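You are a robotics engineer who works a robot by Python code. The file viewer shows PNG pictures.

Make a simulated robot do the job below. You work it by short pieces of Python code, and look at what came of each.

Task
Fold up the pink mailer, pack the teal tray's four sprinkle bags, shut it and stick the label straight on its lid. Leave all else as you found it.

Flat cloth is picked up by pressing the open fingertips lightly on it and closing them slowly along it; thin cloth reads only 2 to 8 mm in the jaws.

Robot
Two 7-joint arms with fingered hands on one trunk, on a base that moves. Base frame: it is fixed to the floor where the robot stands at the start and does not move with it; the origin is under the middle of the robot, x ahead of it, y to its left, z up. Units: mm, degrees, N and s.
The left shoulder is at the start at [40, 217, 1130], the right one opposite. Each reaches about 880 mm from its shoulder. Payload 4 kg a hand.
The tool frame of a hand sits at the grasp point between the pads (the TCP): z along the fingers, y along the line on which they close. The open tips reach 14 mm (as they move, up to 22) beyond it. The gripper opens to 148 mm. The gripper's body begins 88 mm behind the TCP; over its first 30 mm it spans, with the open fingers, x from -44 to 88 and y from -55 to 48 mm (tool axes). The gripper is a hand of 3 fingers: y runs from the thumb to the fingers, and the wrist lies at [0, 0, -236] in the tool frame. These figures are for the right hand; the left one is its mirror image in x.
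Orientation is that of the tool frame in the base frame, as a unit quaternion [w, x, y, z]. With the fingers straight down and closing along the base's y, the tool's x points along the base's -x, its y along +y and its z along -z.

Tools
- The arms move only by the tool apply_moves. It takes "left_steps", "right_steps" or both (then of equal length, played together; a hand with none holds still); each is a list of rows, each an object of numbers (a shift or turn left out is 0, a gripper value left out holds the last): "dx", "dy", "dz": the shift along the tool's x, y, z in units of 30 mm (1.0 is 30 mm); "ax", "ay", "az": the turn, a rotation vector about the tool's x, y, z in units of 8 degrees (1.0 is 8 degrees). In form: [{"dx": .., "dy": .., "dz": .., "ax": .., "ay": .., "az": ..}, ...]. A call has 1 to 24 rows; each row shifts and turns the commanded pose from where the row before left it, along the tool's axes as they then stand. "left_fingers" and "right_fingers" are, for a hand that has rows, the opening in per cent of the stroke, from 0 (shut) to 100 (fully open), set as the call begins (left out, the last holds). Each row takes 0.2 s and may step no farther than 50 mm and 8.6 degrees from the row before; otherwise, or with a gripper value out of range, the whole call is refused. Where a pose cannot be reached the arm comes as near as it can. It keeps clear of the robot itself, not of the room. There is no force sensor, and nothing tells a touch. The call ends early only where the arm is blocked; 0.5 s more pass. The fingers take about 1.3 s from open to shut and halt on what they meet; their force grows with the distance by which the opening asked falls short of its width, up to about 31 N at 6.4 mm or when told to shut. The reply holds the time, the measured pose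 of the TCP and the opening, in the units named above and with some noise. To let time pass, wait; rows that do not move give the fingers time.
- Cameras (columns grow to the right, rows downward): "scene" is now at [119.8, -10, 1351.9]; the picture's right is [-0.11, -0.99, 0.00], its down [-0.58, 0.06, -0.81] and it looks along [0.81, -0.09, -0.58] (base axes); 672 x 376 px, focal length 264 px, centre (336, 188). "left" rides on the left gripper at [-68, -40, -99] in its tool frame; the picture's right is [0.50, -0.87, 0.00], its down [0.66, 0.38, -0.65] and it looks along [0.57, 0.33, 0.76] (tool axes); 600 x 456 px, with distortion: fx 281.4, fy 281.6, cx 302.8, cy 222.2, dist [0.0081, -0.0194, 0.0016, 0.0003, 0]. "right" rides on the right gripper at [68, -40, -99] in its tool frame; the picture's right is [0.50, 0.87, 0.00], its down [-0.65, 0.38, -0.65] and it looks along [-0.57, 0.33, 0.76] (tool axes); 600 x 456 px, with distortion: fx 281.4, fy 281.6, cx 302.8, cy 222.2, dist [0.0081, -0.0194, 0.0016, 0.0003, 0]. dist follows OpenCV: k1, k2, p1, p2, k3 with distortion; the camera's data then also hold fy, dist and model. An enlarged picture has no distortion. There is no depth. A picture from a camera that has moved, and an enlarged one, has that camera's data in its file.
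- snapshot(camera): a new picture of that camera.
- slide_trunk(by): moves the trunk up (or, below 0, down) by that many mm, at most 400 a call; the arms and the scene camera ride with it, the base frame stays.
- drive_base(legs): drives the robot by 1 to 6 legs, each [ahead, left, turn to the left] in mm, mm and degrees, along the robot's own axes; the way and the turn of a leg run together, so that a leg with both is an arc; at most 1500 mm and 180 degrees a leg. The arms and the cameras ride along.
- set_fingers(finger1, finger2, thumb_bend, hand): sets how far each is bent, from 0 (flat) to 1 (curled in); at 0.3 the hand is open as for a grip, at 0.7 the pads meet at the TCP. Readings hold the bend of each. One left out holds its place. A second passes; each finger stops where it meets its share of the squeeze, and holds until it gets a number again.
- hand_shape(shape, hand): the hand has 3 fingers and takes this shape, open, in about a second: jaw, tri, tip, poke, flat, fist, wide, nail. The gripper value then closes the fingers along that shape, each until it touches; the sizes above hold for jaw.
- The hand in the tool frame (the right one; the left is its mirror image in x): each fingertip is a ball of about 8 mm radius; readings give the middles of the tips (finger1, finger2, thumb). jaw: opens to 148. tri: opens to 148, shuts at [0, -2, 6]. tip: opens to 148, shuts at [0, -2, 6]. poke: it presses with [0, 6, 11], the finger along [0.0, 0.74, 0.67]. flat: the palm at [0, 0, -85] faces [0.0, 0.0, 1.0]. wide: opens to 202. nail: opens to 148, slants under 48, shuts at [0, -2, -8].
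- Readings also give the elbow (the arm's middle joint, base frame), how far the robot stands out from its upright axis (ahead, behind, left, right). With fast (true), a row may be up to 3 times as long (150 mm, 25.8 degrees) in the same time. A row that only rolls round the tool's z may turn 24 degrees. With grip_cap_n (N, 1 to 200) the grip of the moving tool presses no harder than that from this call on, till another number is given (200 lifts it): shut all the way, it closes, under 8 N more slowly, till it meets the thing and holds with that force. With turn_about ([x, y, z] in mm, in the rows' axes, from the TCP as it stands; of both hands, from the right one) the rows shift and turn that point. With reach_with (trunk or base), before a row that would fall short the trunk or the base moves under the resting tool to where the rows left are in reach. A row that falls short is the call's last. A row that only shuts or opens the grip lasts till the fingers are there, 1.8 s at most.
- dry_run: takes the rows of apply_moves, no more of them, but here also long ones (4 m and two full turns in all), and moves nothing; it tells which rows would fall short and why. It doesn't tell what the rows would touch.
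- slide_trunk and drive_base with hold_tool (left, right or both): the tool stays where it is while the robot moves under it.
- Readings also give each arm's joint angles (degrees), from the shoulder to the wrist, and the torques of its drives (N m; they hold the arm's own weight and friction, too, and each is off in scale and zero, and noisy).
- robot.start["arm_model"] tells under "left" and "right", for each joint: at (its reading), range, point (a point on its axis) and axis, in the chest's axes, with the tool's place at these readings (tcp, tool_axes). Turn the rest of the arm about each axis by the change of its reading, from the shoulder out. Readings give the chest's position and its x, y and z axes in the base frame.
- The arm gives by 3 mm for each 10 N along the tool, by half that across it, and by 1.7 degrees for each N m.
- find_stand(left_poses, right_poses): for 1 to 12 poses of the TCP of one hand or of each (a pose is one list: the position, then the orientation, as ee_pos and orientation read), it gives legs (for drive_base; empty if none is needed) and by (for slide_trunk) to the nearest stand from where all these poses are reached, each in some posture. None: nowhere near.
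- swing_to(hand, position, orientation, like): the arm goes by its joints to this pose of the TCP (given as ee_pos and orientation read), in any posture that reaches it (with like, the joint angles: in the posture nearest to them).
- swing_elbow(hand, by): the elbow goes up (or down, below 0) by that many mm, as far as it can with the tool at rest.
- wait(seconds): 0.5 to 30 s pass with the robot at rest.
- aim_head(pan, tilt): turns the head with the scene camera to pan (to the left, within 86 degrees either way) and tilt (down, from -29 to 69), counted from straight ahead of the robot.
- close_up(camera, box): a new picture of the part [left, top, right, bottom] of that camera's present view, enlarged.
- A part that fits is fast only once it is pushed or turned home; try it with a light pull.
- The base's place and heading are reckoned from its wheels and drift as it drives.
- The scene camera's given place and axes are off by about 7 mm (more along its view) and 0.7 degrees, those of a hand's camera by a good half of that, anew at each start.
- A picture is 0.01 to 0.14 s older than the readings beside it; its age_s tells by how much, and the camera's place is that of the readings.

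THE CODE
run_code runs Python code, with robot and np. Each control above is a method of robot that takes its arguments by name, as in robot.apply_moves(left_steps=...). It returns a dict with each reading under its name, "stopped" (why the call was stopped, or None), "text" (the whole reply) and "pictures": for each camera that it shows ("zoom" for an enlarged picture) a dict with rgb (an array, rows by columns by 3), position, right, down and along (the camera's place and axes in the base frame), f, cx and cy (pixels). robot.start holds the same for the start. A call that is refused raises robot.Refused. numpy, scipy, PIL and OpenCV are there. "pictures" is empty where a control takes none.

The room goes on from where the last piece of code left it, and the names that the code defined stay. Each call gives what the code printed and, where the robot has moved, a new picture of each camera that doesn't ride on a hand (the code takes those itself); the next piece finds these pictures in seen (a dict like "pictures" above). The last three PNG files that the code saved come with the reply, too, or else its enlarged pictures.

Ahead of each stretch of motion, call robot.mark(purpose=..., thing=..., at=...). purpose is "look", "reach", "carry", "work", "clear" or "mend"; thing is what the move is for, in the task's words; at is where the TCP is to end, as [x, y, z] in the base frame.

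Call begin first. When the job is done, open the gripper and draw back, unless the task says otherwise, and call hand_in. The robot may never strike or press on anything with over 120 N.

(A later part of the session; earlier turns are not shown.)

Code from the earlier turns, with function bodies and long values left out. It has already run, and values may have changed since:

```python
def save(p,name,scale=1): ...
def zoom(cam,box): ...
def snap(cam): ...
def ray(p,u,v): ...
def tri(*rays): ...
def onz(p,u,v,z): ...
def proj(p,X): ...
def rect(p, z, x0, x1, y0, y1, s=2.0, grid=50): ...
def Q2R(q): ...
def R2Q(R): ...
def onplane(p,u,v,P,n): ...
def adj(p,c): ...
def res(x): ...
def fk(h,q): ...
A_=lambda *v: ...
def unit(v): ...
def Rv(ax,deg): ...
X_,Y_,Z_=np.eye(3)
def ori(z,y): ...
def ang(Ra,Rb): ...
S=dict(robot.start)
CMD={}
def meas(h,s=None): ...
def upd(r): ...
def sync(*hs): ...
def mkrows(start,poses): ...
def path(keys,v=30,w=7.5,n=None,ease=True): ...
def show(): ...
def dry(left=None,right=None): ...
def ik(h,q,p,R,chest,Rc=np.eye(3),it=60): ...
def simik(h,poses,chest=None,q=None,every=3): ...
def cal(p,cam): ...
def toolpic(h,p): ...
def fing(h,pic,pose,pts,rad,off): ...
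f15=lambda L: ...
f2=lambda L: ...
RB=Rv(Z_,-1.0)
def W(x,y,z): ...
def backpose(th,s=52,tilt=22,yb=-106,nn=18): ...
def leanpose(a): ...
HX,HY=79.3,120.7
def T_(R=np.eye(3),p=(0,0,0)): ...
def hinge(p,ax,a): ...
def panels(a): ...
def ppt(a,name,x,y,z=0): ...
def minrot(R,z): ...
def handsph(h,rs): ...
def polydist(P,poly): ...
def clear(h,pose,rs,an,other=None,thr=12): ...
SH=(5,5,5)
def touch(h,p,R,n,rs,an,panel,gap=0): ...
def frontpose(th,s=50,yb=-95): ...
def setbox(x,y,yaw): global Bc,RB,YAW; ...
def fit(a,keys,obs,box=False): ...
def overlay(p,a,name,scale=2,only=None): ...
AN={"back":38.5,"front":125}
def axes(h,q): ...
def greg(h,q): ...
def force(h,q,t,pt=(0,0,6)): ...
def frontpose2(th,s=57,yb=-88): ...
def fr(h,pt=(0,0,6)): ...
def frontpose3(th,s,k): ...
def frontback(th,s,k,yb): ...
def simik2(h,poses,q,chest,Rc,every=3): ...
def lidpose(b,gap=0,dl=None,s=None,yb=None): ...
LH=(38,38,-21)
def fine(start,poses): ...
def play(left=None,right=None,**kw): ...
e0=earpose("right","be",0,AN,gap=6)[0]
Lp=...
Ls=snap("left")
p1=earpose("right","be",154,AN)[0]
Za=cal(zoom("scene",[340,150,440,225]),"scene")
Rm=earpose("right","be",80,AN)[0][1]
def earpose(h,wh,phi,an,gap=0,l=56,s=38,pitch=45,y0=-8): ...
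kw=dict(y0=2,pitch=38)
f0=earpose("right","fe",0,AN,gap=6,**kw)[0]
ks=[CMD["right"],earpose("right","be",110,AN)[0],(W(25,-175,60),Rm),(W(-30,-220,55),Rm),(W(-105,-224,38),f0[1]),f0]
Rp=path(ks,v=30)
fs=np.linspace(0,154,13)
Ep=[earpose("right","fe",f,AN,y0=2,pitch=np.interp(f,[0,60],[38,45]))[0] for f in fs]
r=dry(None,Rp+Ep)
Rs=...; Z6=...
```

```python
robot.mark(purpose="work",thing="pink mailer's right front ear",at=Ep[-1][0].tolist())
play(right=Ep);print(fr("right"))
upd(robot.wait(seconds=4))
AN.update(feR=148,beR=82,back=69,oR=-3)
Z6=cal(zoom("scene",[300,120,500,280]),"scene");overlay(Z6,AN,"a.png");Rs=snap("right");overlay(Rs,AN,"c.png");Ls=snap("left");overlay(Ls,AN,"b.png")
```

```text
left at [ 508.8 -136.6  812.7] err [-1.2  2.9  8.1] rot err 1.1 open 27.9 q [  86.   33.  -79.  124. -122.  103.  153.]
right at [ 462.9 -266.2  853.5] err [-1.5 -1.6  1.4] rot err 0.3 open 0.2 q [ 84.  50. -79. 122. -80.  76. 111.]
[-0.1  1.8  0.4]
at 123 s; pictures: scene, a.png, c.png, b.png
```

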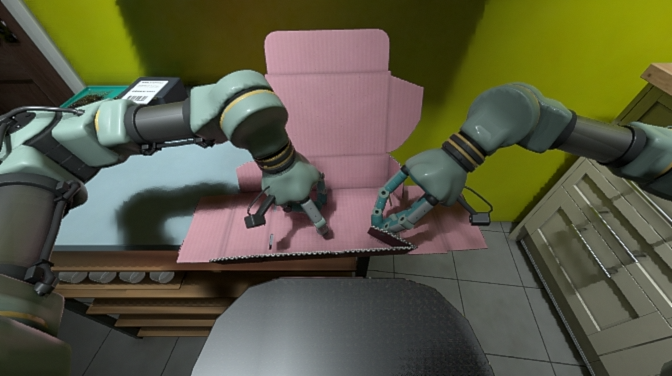

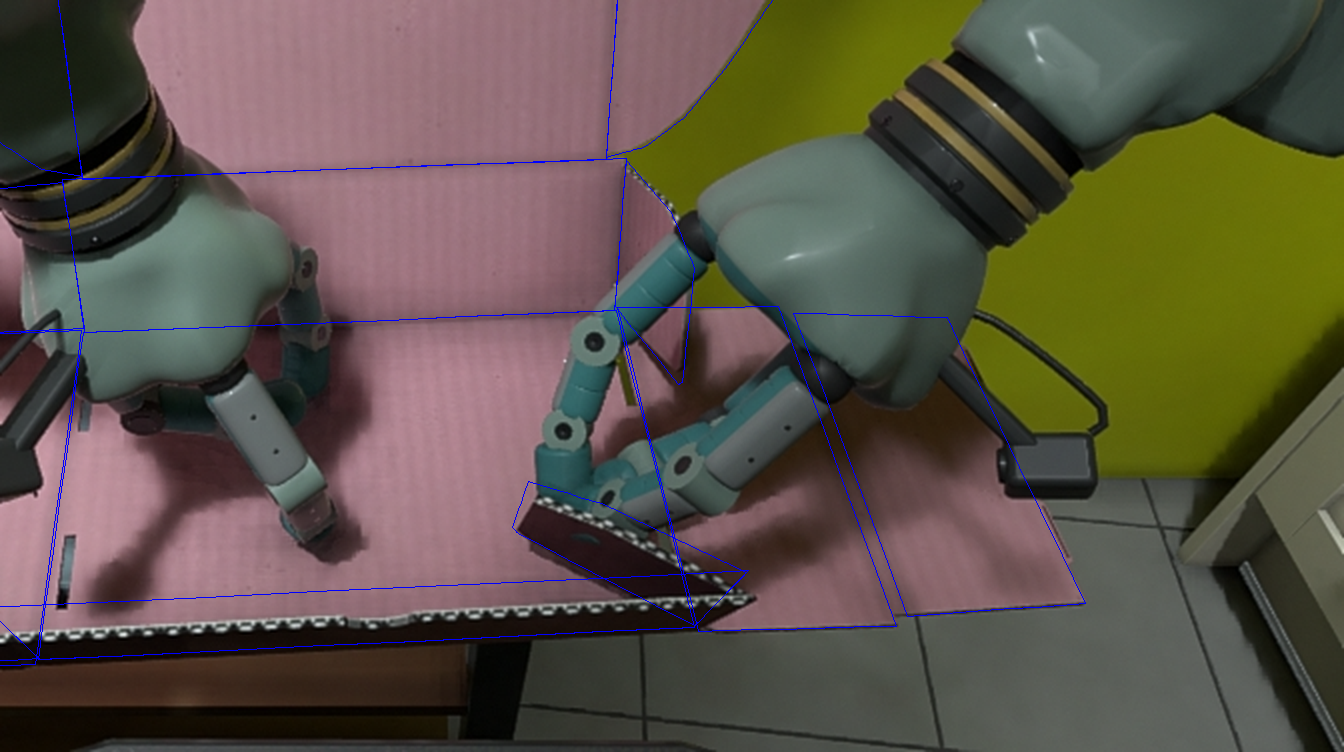

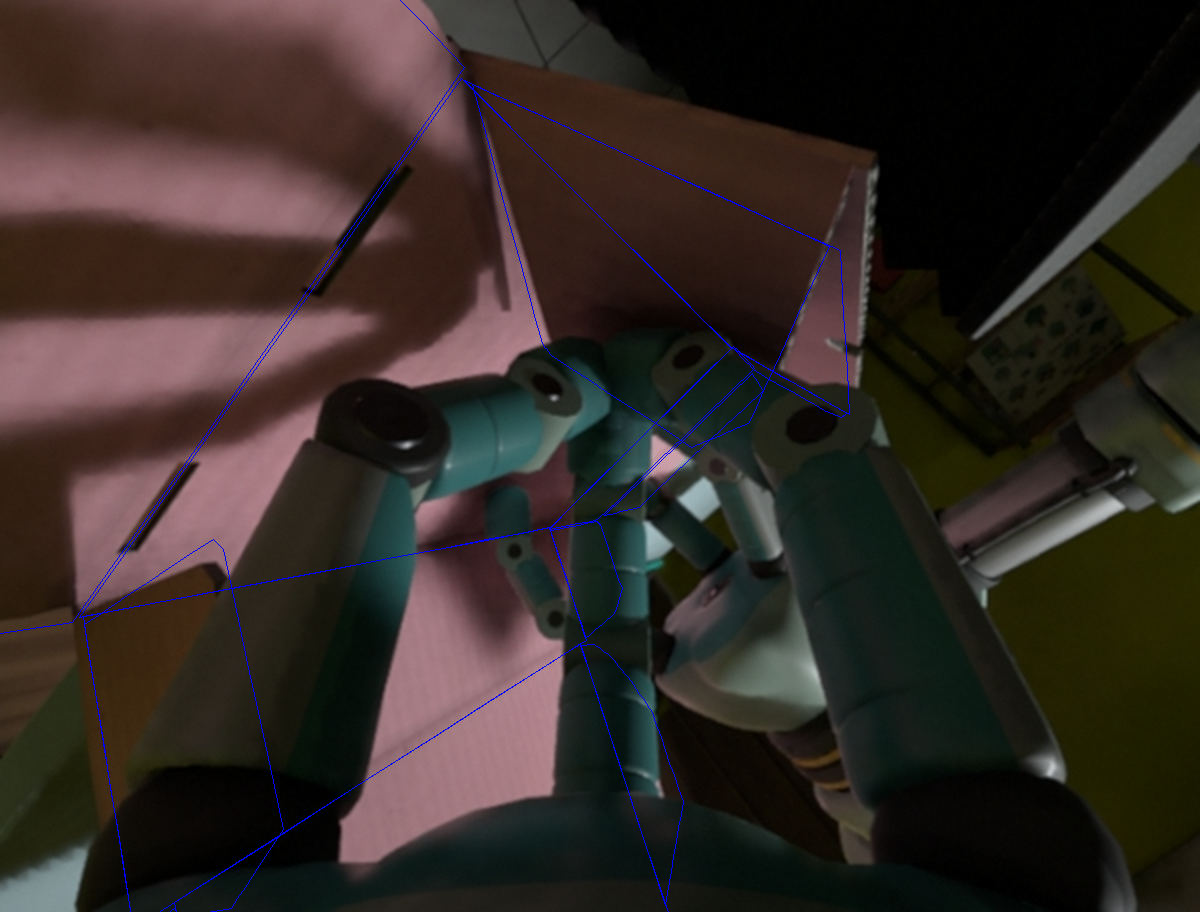

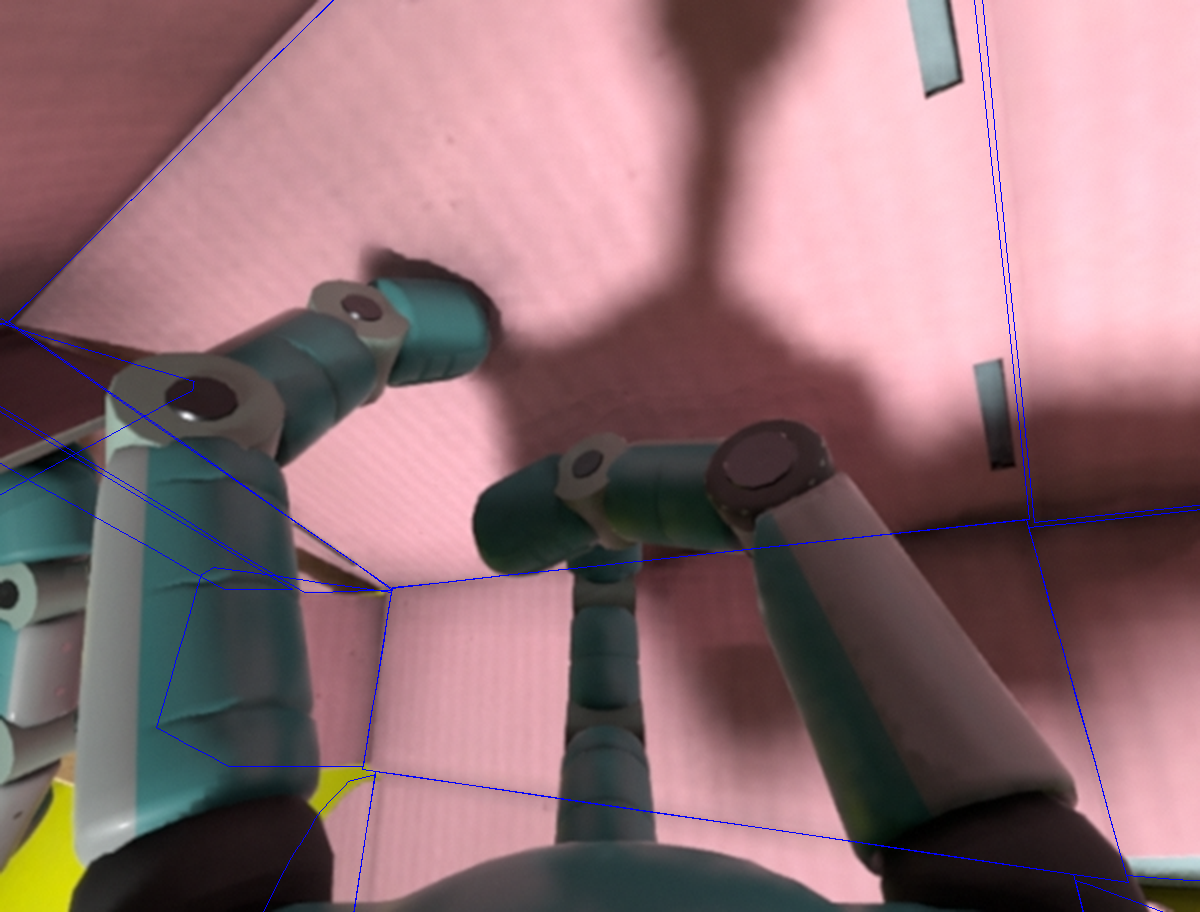

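```python
AN.update(feR=82,beR=82,back=69,front=72,oR=-3.5,iR=0)
def sideR(h,p):
    sg=1 if h=="left" else -1;t=np.radians(p)
    return RB@ori(A_(0,-sg*np.cos(t),-np.sin(t)),A_(0,-sg*np.sin(t),np.cos(t)))
PC=A_(0,-2,6)
def pinchpose(h,th,psi,pitch,d=14,xb=0):
    sg=1 if h=="left" else -1;n="L" if sg>0 else "R"
    a={"o"+n:th,"i"+n:psi};R=sideR(h,pitch)
    return ppt(a,"i"+n,xb,sg*(203+d),-1.5)-R@PC,R
g0=pinchpose("right",-3.5,0,12)
gpre=pinchpose("right",-3.5,0,14,d=96)
ks=[CMD["right"],earpose("right","fe",112,AN)[0],(W(-15,-190,60),sideR("right",42)),(W(0,-285,42),sideR("right",26)),(W(0,-312,8),sideR("right",17)),gpre]
Rp=path(ks,v=32)
for p in Rp: print(p[0],clear("right",p,(41,41,41),AN))
Rq=path([gpre,g0],v=25)
for p in Rq: print(p[0],clear("right",p,(41,41,41),AN))
psis=np.linspace(0,97,13)
Fp=[pinchpose("right",-4,ps,ps-4+np.interp(ps,[0,30],[16,26])) for ps in psis]
for ps,p in zip(psis,Fp): print(round(ps),p[0],clear("right",p,(9,9,9),dict(AN,iR=ps),("left",meas("left"),LH)))
ths=np.linspace(-4,95,9)[1:]
Cp=[pinchpose("right",t,np.interp(t,[-4,95],[97,15]),np.interp(t,[-4,95],[119,112])) for t in ths]
for t,p in zip(ths,Cp): print(round(t),p[0],clear("right",p,(9,9,9),dict(AN,oR=t,iR=np.interp(t,[-4,95],[97,15])),("left",meas("left"),LH)))
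r=dry(None,Rp+Rq+Fp+Cp)
simik("right",Rp+Rq+Fp+Cp);
```

```text
[ 470.4 -278.3  855.7] base:10(thT) front:5(f1d) feR:-8(thd) oR:10(thT)
[ 481.5 -306.2  859.5] feR:-3(f1d)
[ 492.1 -334.8  860.5] feR:-0(f1T) beR:3(f2d)
[ 501.6 -363.8  861. ] 
[ 509.7 -393.8  859.8] 
[ 517.4 -425.1  855. ] 
[ 522.9 -453.8  847.3] iR:10(thT)
[ 525.  -478.3  833.2] 
[ 525.7 -491.5  806. ] 
[ 525.3 -483.8  792.1] 
[ 524.7 -473.6  792.7] iR:11(f2T)
[ 523.5 -453.2  793.9] iR:10(f2T)
[ 522.3 -432.8  795.1] iR:10(f1T)
[ 521.1 -412.4  796.3] iR:10(f2T)
[ 520.5 -402.2  796.9] iR:10(f1T)
0 [ 520.4 -402.1  796. ] oR:7(f2T) iR:-6(f2T)
8 [ 520.4 -401.6  799.4] oR:7(f1T) iR:-6(f2T)
16 [ 520.4 -400.7  802.6] oR:6(f2T) iR:-6(f1T)
24 [ 520.3 -399.3  805.6] oR:6(f1T) iR:-6(f1T)
32 [ 520.2 -397.6  808.4] oR:6(f2T) iR:-6(f1T)
40 [ 520.1 -395.7  810.8] oR:5(f2T) iR:-6(f1T)
48 [ 519.9 -393.6  812.9] oR:5(f1T) iR:-6(f2T)
57 [ 519.8 -391.2  814.7] oR:5(f1T) iR:-6(f1T)
65 [ 519.7 -388.6  816.2] oR:5(f1T) iR:-6(f2T)
73 [ 519.5 -385.9  817.3] oR:4(f1T) iR:-6(f2T)
81 [ 519.3 -383.   818. ] oR:4(f1T) iR:-6(f2T)
89 [ 519.2 -380.1  818.3] oR:4(f1T) iR:-6(f2T)
97 [ 519.  -377.2  818.3] feR:0(f1p) beR:-1(f2p) oR:4(f1T) iR:-6(f2T)
8 [ 518.9 -375.6  835.1] feR:7(f1p) beR:6(f2p) oR:5(f2T) iR:-5(f2T)
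21 [ 518.6 -370.4  851.4] feR:9(f1p) beR:9(f2p) oR:6(f2T) iR:-5(f2T)
33 [ 518.1 -361.9  866.3] feR:8(f1K) beR:6(f2K) oR:6(f1T) iR:-5(f1T)
46 [ 517.4 -350.5  879.2] beR:11(f2m) oR:7(f1T) iR:-5(f1T)
58 [ 516.6 -336.6  889.4] feR:10(f1m) beR:10(f2m) oR:8(f2T) iR:-5(f2T)
70 [ 515.7 -320.7  896.6] feR:10(f1d) beR:10(f2d) oR:8(f1T) iR:-5(f2T)
83 [ 514.7 -303.8  900.4] oR:9(f2T) iR:-5(f2T)
95 [ 513.6 -286.3  900.6] oR:9(f2T) iR:-5(f2T) hand:34(wrist/wrist)
every row is in reach
right fingertips at the last pose, as now bent (base frame): [[505.0, -288.0, 894.0], [515.0, -286.0, 894.0], [512.0, -294.0, 898.0]]
0 [ 470. -278.  856.] [ 83.  52. -79. 121. -80.  75. 112.] e 0 0 elbow [ 399. -680.  989.] wrist [ 528. -435. 1022.]
3 [ 502. -364.  861.] [ 81.  67. -77. 119. -76.  73. 110.] e 0 0 elbow [ 320. -736.  991.] wrist [ 515. -538. 1020.]
6 [ 523. -454.  847.] [ 70.  75. -75. 101. -58.  82.  75.] e 0 0 elbow [ 272. -755.  976.] wrist [ 535. -661.  959.]
9 [ 525. -484.  792.] [ 58.  72. -77.  85. -46.  90.  48.] e 0 0 elbow [ 277. -748.  940.] wrist [ 539. -712.  849.]
12 [ 522. -433.  795.] [ 57.  70. -76.  94. -42.  79.  55.] e 0 0 elbow [ 283. -744.  933.] wrist [ 536. -662.  847.]
15 [ 520. -402.  796.] [ 56.  69. -76.  98. -40.  72.  58.] e 0 0 elbow [ 290. -740.  927.] wrist [ 534. -632.  845.]
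18 [ 520. -399.  806.] [ 79.  69. -84. 113. -76.  71. 100.] e 0 0 elbow [ 311. -740.  984.] wrist [ 530. -568.  970.]
21 [ 520. -394.  813.] [  95.   58.  -92.  121. -102.   88.  122.] e 0 0 elbow [ 370. -705. 1030.] wrist [ 525. -472. 1035.]
24 [ 519. -386.  817.] [ 105.   42. -102.  122. -116.  106.  132.] e 0 0 elbow [ 435. -631. 1083.] wrist [ 518. -366. 1052.]
27 [ 519. -377.  818.] [ 111.   22. -114.  118. -122.  120.  136.] e 0 0 elbow [ 482. -523. 1123.] wrist [ 512. -263. 1024.]
30 [ 518. -362.  866.] [ 116.   22. -110.  116. -116.  121.  132.] e 0 0 elbow [ 469. -522. 1155.] wrist [ 512. -257. 1077.]
33 [ 516. -321.  897.] [ 118.   18. -105.  112. -112.  123.  132.] e 0 0 elbow [ 470. -496. 1171.] wrist [ 510. -226. 1112.]
35 [ 514. -286.  901.] [ 117.   14. -103.  109. -110.  123.  133.] e 0 0 elbow [ 476. -471. 1170.] wrist [ 508. -198. 1119.]
at 123 s; pictures: scene
```

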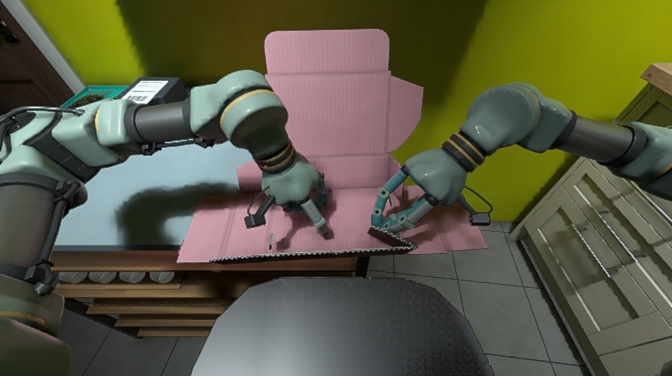

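```python
robot.mark(purpose="reach",thing="pink mailer's right side wall",at=g0[0].tolist())
play(right=Rp[:4],quiet=True)
play(right=Rp[4:]+Rq[:1],rf=45)
Z6=cal(zoom("scene",[330,130,530,280]),"scene");overlay(Z6,AN,"a.png");Rs=snap("right");overlay(Rs,AN,"c.png")
```

```text
left at [ 508.8 -136.9  812.7] err [-1.2  2.6  8.1] rot err 1.1 open 28.1 q [  86.   33.  -79.  124. -122.  102.  153.]
right at [ 521.1 -473.7  792.5] err [-3.6 -0.1 -0.2] rot err 0.3 open 66.6 q [ 57.  72. -77.  89. -44.  87.  49.]
at 127 s; pictures: scene, a.png, c.png
```

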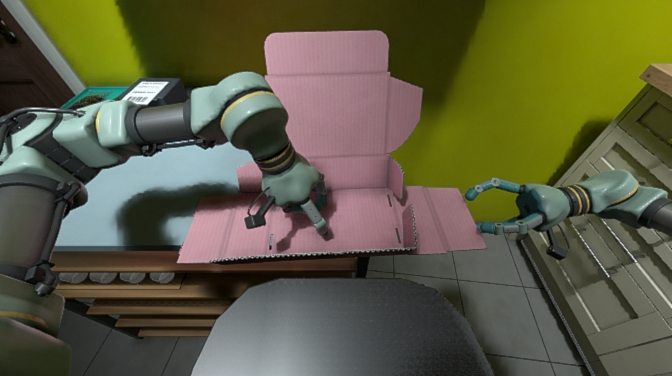

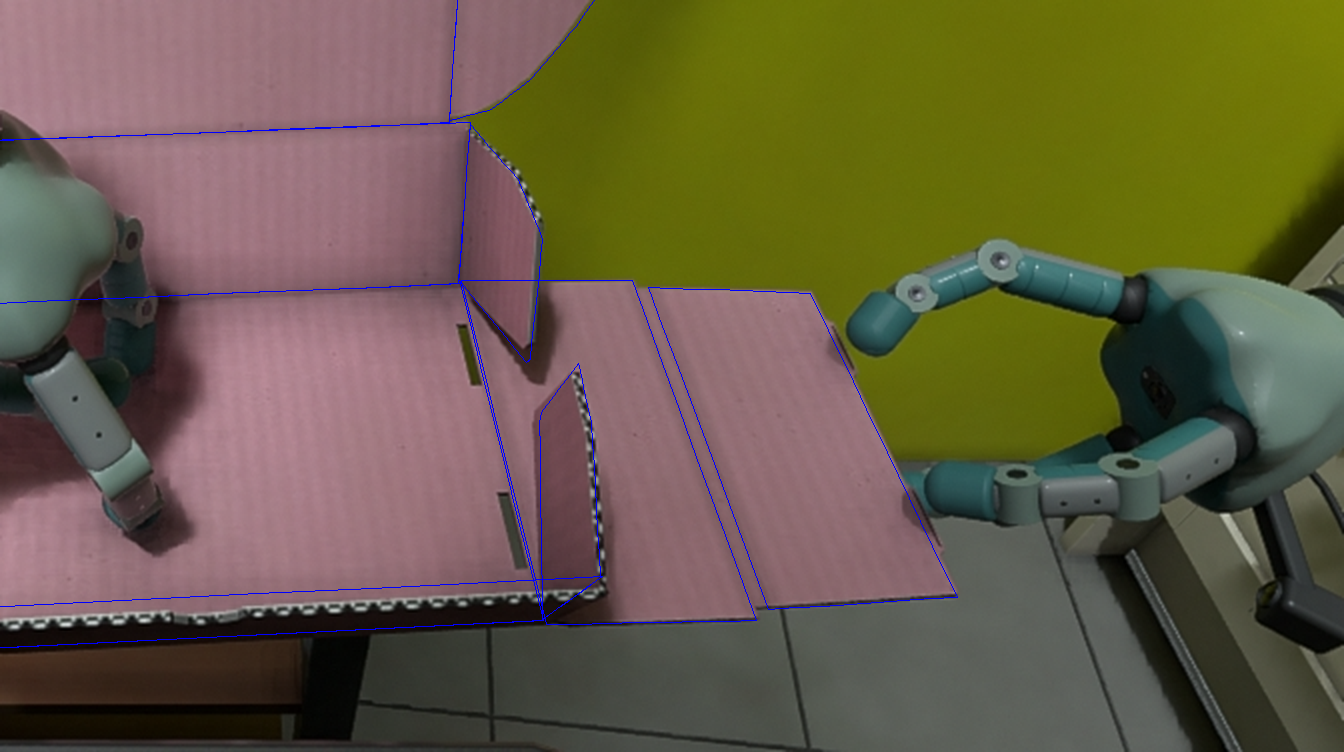

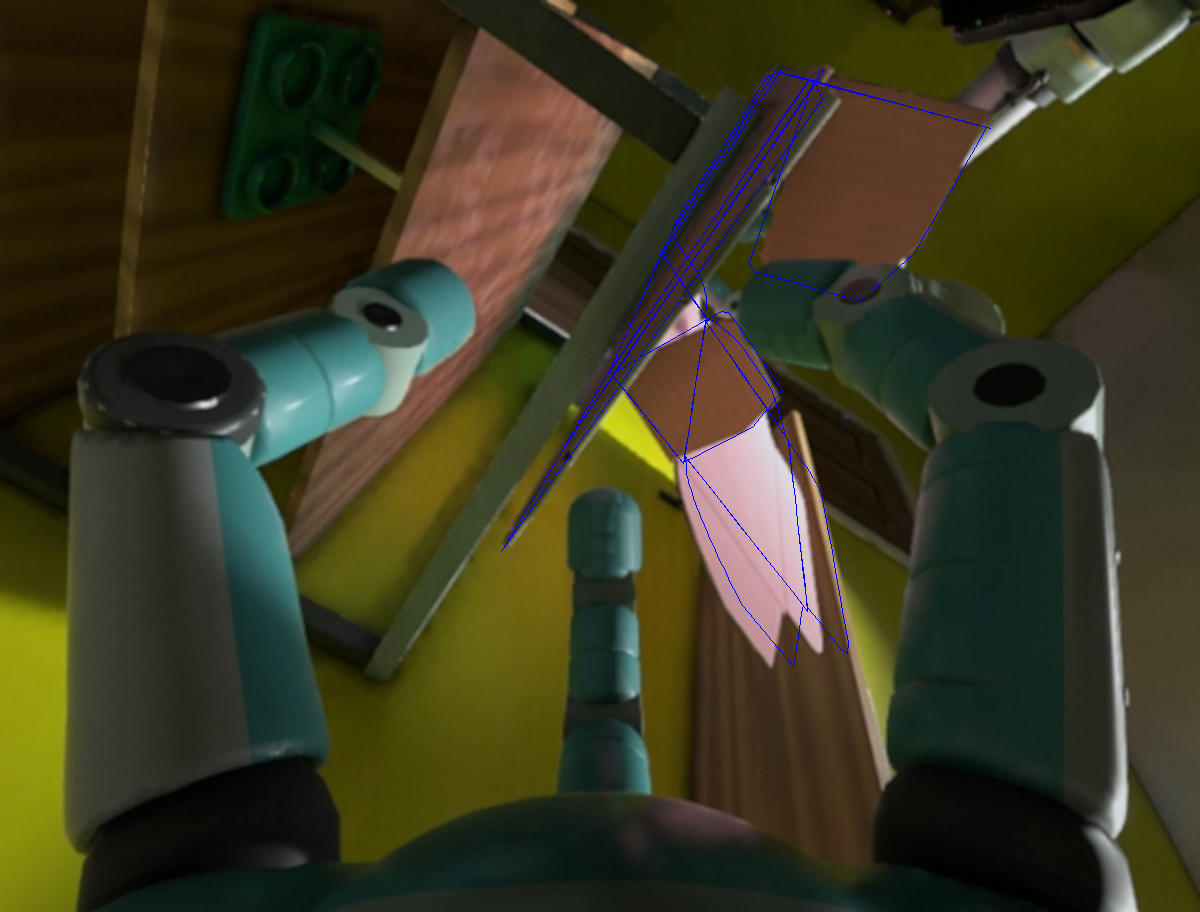

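```python
AN.update(front=68)
play(right=Rq[1:],quiet=True)
play(right=[CMD["right"]],rf=0,grip_cap_n=20);print(S["right_fingertips"])
robot.mark(purpose="work",thing="pink mailer's right side wall",at=Fp[-1][0].tolist())
play(right=Fp[:7]);print(S["right_fingertips"],fr("right"))
AN.update(iR=psis[6])
Z6=cal(zoom("scene",[330,130,530,280]),"scene");overlay(Z6,AN,"a.png");Rs=snap("right");overlay(Rs,AN,"c.png")
```

```text
left at [ 508.8 -136.9  812.7] err [-1.2  2.6  8.1] rot err 1.1 open 27.8 q [  86.   33.  -79.  124. -122.  102.  153.]
right at [ 518.1 -400.7  798.1] err [-2.4  1.5  1.2] rot err 0.4 open 2.4 q [ 56.  69. -76.  99. -40.  72.  58.]
[[5.0, 4.3, 6.0], [-6.0, 3.9, 6.2], [0.3, -11.1, 5.7]]
left at [ 508.8 -136.4  812.5] err [-1.2  3.1  7.9] rot err 1.1 open 27.7 q [  86.   33.  -79.  124. -122.  102.  153.]
right at [ 517.6 -391.5  814.3] err [-2.3  2.1  1.4] rot err 0.7 open 2.3 q [  94.   59.  -91.  122. -102.   88.  123.]
[[4.9, 4.6, 6.0], [-5.3, 5.1, 6.9], [0.1, -10.2, 4.8]] [ 2.1 -5.8 -1.4]
at 134 s; pictures: scene, a.png, c.png
```

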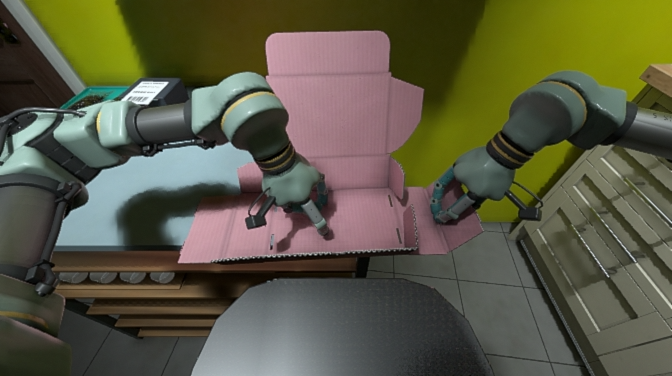

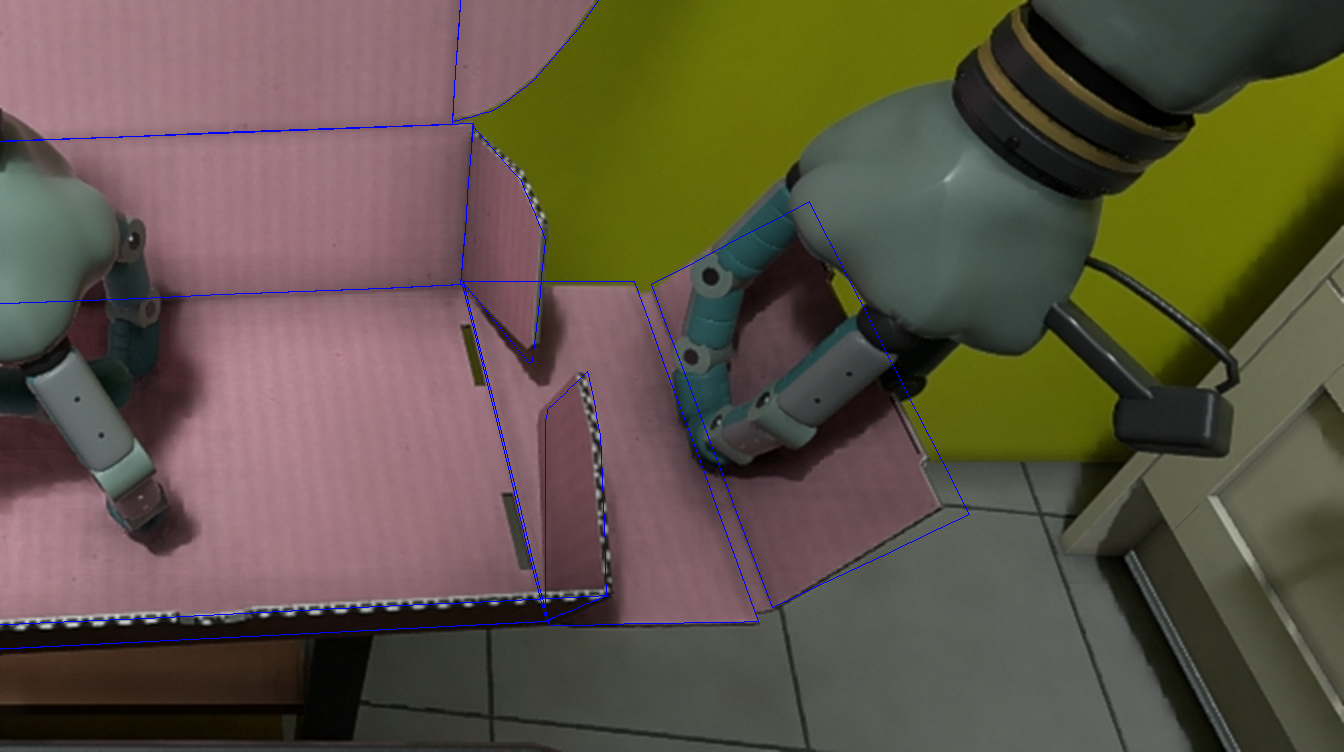

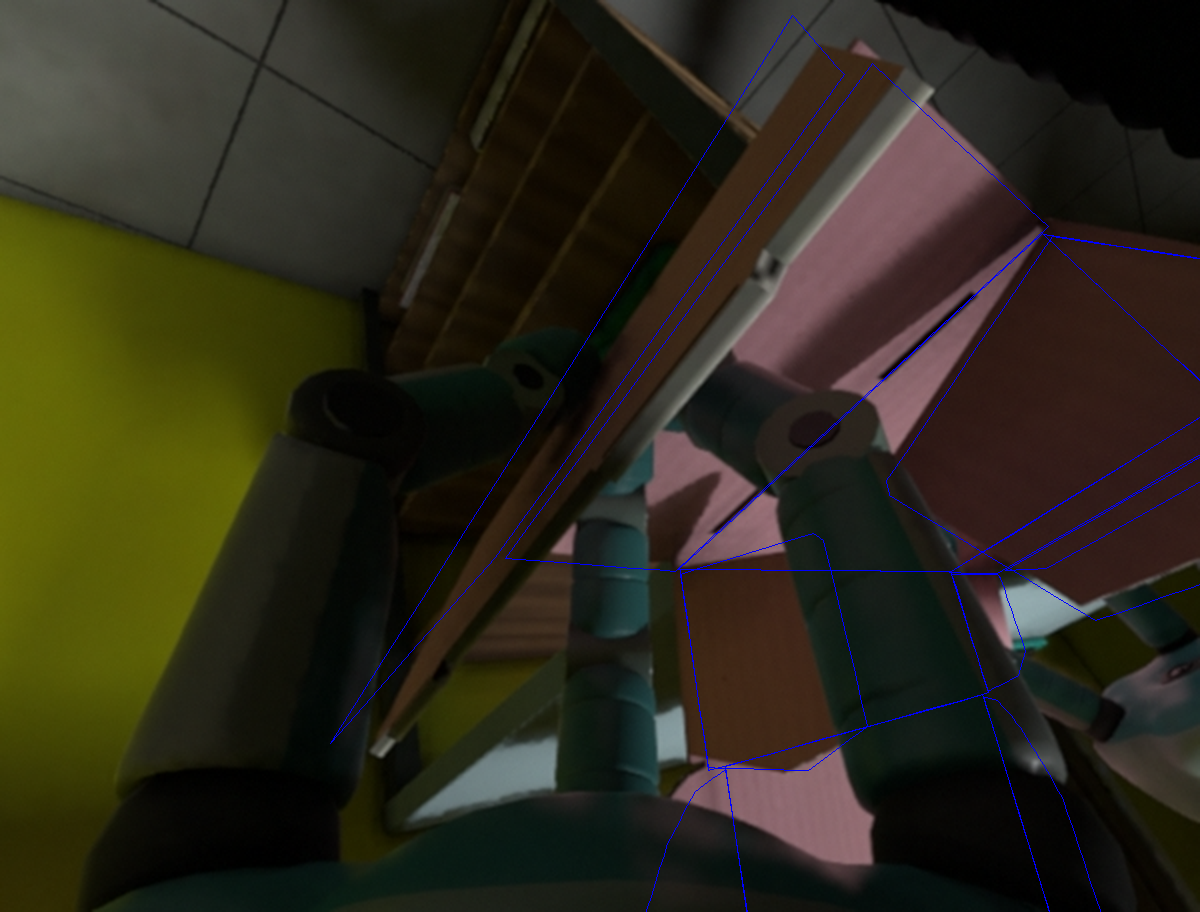

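```python
psis=np.linspace(60,104,7)[1:]
Fp=[pinchpose("right",-4,ps,ps-4+15,d=13) for ps in psis]
Fp=[(p+RB@A_(0,1.5,0),R) for p,R in Fp]
robot.mark(purpose="work",thing="pink mailer's right side wall",at=Fp[-1][0].tolist())
play(right=Fp);print(S["right_fingertips"],fr("right"))
AN.update(iR=104)
Z6=cal(zoom("scene",[330,130,530,280]),"scene");overlay(Z6,AN,"a.png")
upd(robot.wait(seconds=2))
ths=np.linspace(-4,66,7)[1:]
def carry(t):
    p,R=pinchpose("right",t,np.interp(t,[-4,92],[104,20]),np.interp(t,[-4,92],[115,112]),d=13);return p,R
play(right=[carry(t) for t in ths]);print(S["right_fingertips"],fr("right"))
AN.update(oR=66,iR=np.interp(66,[-4,92],[104,20]))
Z6=cal(zoom("scene",[300,100,500,280]),"scene");overlay(Z6,AN,"b.png");Ls=snap("left");overlay(snap("right"),AN,"c.png")
```

```text
left at [ 508.9 -136.7  812.6] err [-1.1  2.8  8. ] rot err 1.1 open 27.8 q [  86.   33.  -79.  124. -122.  102.  153.]
right at [ 518.4 -373.8  818.7] err [-0.4  0.4  0.9] rot err 0.6 open 2.3 q [ 110.   26. -111.  120. -121.  117.  138.]
[[5.6, 3.0, 5.2], [-4.8, 3.5, 5.3], [0.0, -9.4, 5.6]] [-0.8  4.7  0.3]
left at [ 510.3 -135.5  814.6] err [ 0.3  4.  10. ] rot err 1.1 open 28.0 q [  86.   33.  -79.  124. -122.  102.  153.]
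right at [ 514.2 -326.5  895.4] err [-1.7 -0.8  1.9] rot err 0.2 open 1.5 q [ 118.   20. -104.  114. -112.  122.  133.]
[[5.4, 3.9, 6.4], [-4.5, 4.2, 5.1], [0.5, -9.3, 4.8]] [-1.5 -0.3 11.3]
at 139 s; pictures: scene, a.png, b.png, c.png
```

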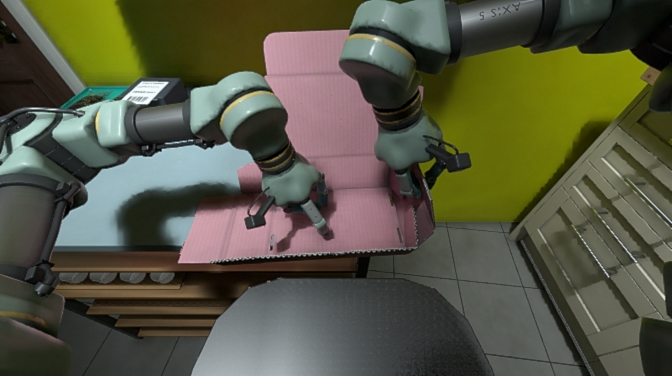

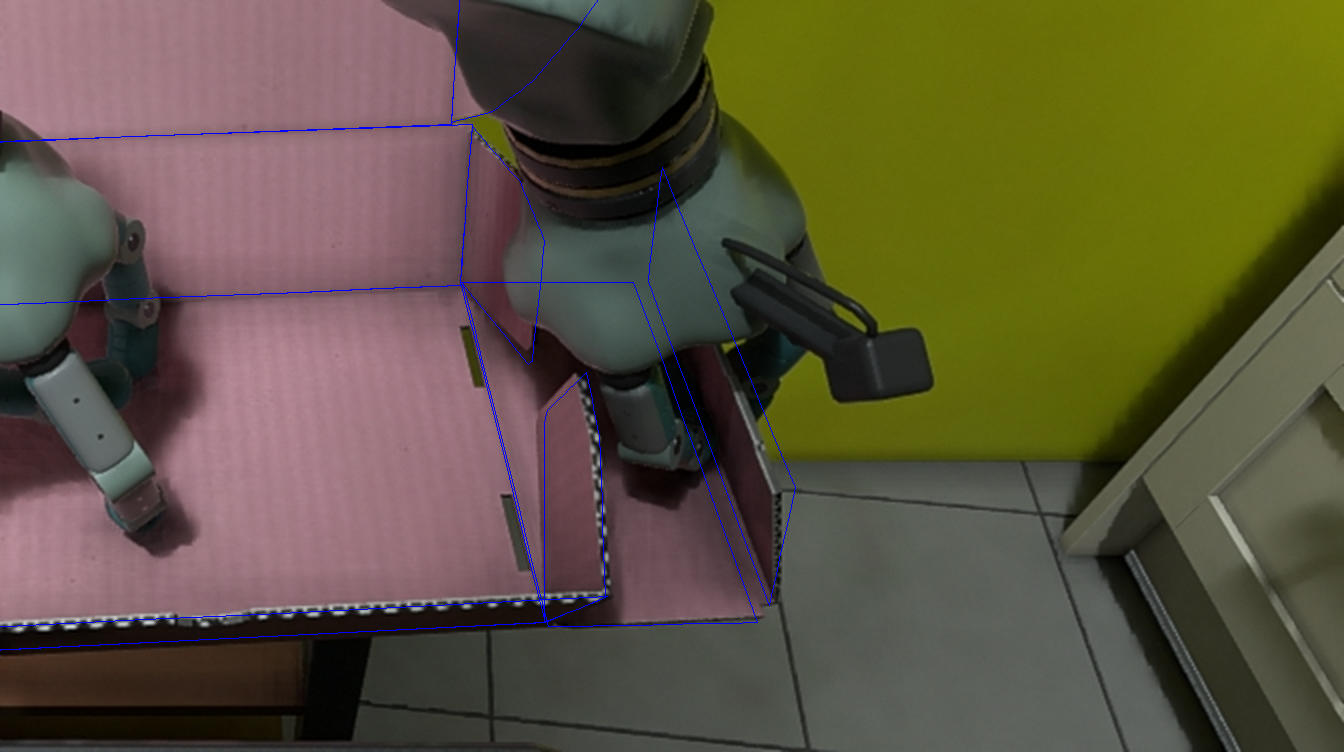

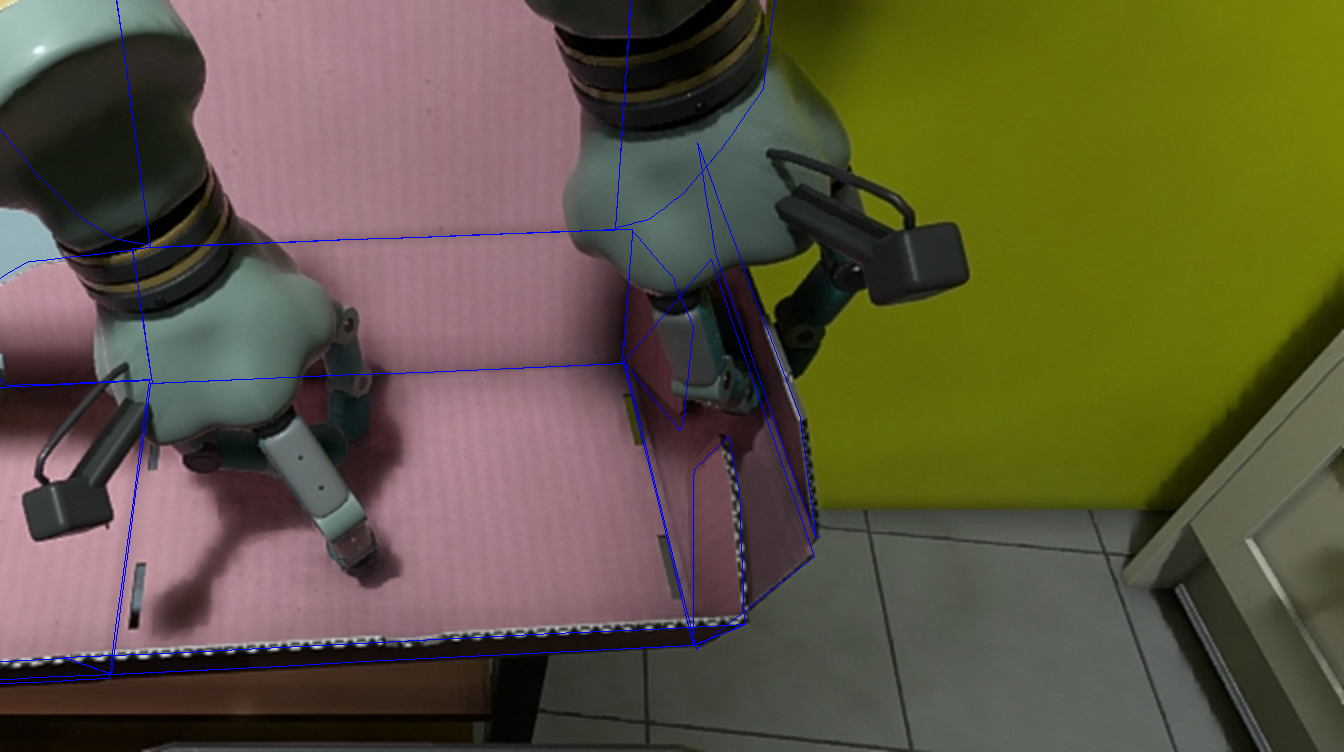

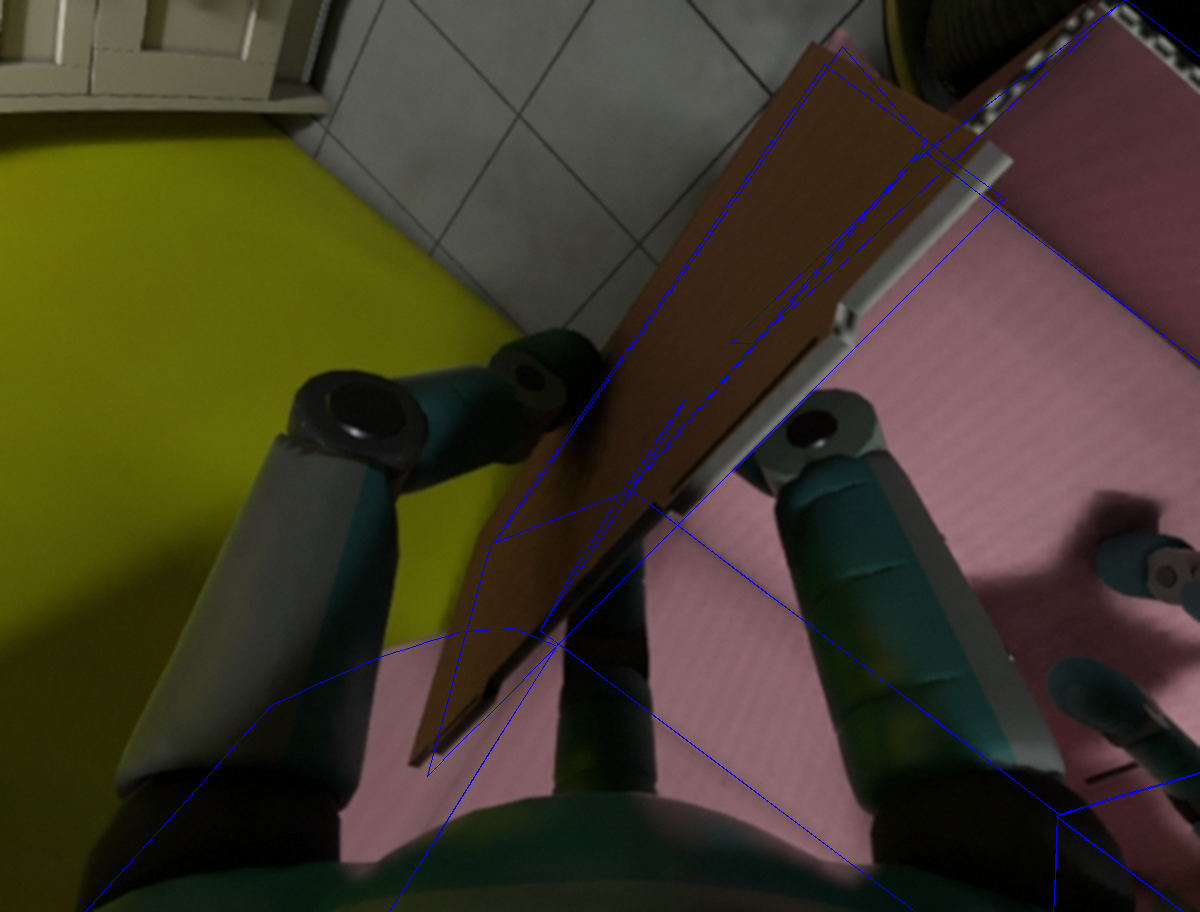

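```python
Cp=[carry(t) for t in (75,84,92)];Cp=[(p-A_(0,0,3.5),R) for p,R in Cp]
robot.mark(purpose="work",thing="pink mailer's right side wall",at=Cp[-1][0].tolist())
play(right=Cp);print(fr("right"))
AN.update(oR=92,iR=17,feR=92,beR=92)
Z6=cal(zoom("scene",[300,100,500,280]),"scene");overlay(Z6,AN,"a.png");overlay(snap("left"),AN,"b.png")
def Fpt(th,psi,d,off=10):
    t=np.radians(th);a1=t+np.radians(psi/2);a2=t+np.radians(psi)
    v=lambda a:A_(-np.cos(a),np.sin(a))
    return A_(-1,-1)+75.5*v(t)+6*v(a1)+d*v(a2)+off*A_(-np.sin(a2),-np.cos(a2))
def bypose(h,F,pitch,r,xb=0):
    sg=1 if h=="left" else -1;R=sideR(h,pitch)
    return W(xb,sg*(121.5-F[0]),F[1])-R@A_(0,r/2,6),R
def thumbwh(F,pitch,r):
    t=np.radians(pitch);return A_(*F)-1.5*r*A_(np.sin(t),np.cos(t))
pct=lambda r:float(np.clip((2*r-16)/148*100,0,100))
for th,ps,d,p,r_ in [(58,55,54,28,50),(68,68,53,35,50),(80,82,50,47,50),(89,95,48,58,50),(90,120,46,68,44),(90,145,44,80,34),(90,165,43,88,25),(90,180,42,90,17)]:
    F=Fpt(th,ps,d);po=bypose("right",F,p,r_)
    print(th,ps,F,thumbwh(F,p,r_),clear("right",po,(r_,)*3,dict(AN,oR=th,iR=ps),("left",meas("left"),LH)))
```

```text
left at [ 509.4 -136.6  812.8] err [-0.6  2.9  8.2] rot err 1.1 open 28.0 q [  86.   33.  -79.  124. -122.  102.  153.]
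right at [ 512.2 -290.6  897. ] err [-1.7 -0.4  0.7] rot err 0.3 open 1.5 q [ 116.   15. -102.  111. -111.  123.  135.]
[-1.5  7.   9.7]
58 55 [-29.6 122.6] [-64.8  56.4] iR:-3(f1T)
68 68 [  3.1 118.9] [-39.9  57.4] oR:4(thT) iR:-3(f2T)
80 82 [ 33.4 103.5] [-21.4  52.3] oR:0(thT) iR:-4(f2T)
89 95 [50.6 85.2] [-13.   45.5] feR:11(thT) beR:11(thT) oR:0(thT) iR:-4(f1T)
90 120 [49.  63.2] [-12.2  38.4] feR:9(thT) beR:9(thT) oR:1(thT) iR:-4(f1T)
90 145 [38.2 46. ] [-12.1  37.1] feR:9(thT) beR:9(thT) oR:1(thT) iR:-4(f1T)
90 165 [25.7 36.3] [-11.7  35. ] feR:9(thT) beR:8(thT) oR:1(thT) iR:-3(f1T)
90 180 [15.  32.5] [-10.5  32.5] feR:2(f1T) beR:2(f2T) oR:-1(thT) iR:-3(f1T)
at 140 s; pictures: scene, a.png, b.png
```

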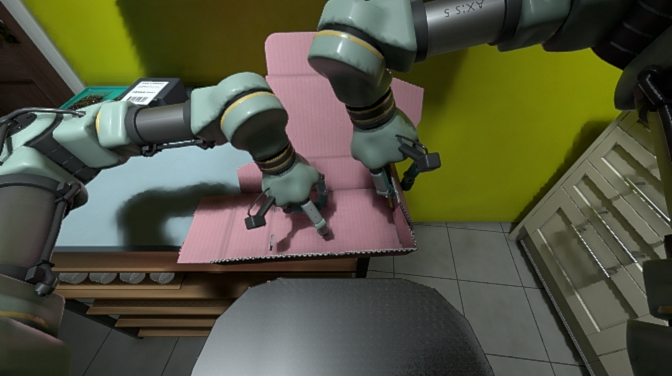

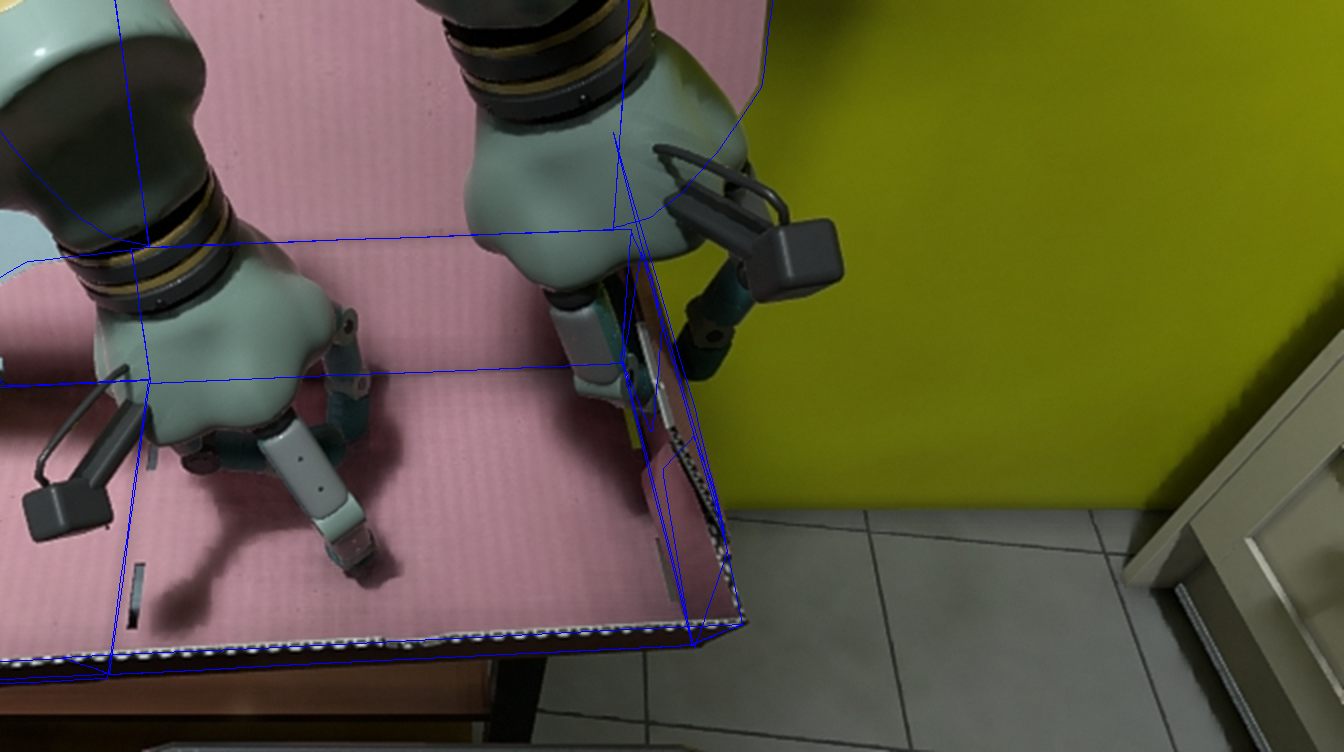

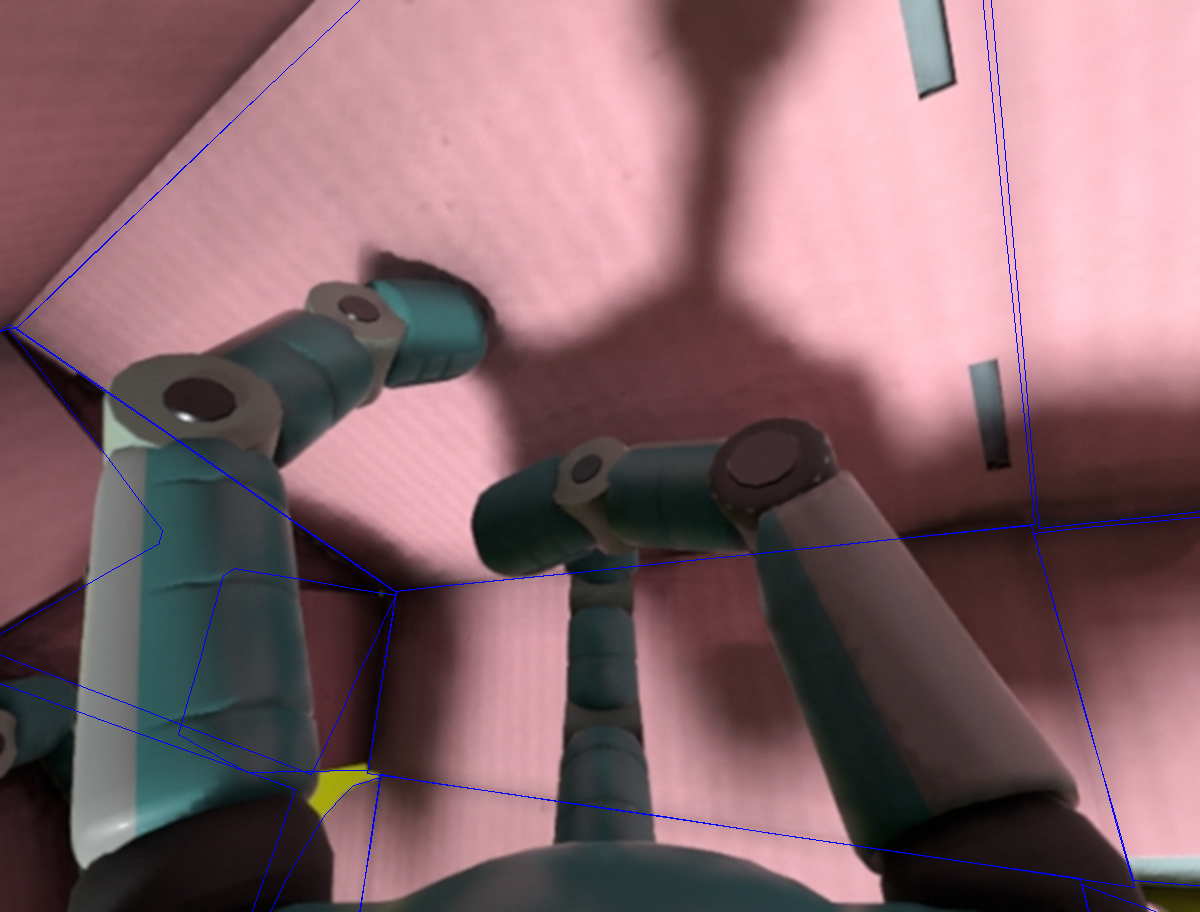

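```python
ks=[CMD["right"],bypose("right",(28,118),102,50),bypose("right",(2,160),76,50),bypose("right",(-42,156),46,50),bypose("right",(-50,140),34,50)]
Rp=path(ks,v=30,w=8)
for p in Rp: print(p[0],clear("right",p,(50,)*3,dict(AN,oR=58,iR=55,feR=84,beR=84)),"|",clear("right",p,(50,)*3,dict(AN,oR=70,iR=45,feR=84,beR=84)))
r=dry(None,Rp)
if "every row" in r["text"]:
    robot.mark(purpose="reach",thing="pink mailer's right inner wall",at=Rp[-1][0].tolist())
    play(right=[CMD["right"]]+Rp,rf=pct(50),grip_cap_n=200)
    AN.update(oR=58,iR=55,feR=84,beR=84)
    Z6=cal(zoom("scene",[320,110,520,280]),"scene");overlay(Z6,AN,"a.png");Rs=snap("right");overlay(Rs,AN,"b.png")
```

```text
[ 514.  -292.5  911.7] iR:8(thT) | 
[ 514.3 -298.3  933.2]  | 
[ 514.8 -305.9  946.6]  | iR:7(f1T)
[ 515.3 -314.8  956.4]  | iR:1(f2T)
[ 515.9 -324.2  960.7]  | iR:5(f2T)
[ 516.5 -335.   959.6]  | iR:11(f2T)
[ 517.2 -347.4  955.9]  | 
[ 517.9 -358.7  950.4]  | 
[ 518.3 -365.9  943.7]  | 
[ 518.5 -369.6  931.5]  | 
[ 518.6 -370.5  923.6]  | 
every row is in reach
right fingertips at the last pose, as now bent (base frame): [[511.0, -364.0, 923.0], [521.0, -365.0, 924.0], [516.0, -372.0, 913.0]]
left at [ 509.1 -137.1  812.7] err [-0.9  2.4  8.1] rot err 1.1 open 27.8 q [  86.   33.  -79.  124. -122.  102.  153.]
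right at [ 516.4 -371.6  923.2] err [-2.2 -1.1 -0.4] rot err 0.4 open 83.5 q [ 77.  68. -66. 114. -68.  77. 105.]
at 144 s; pictures: scene, a.png, b.png
```

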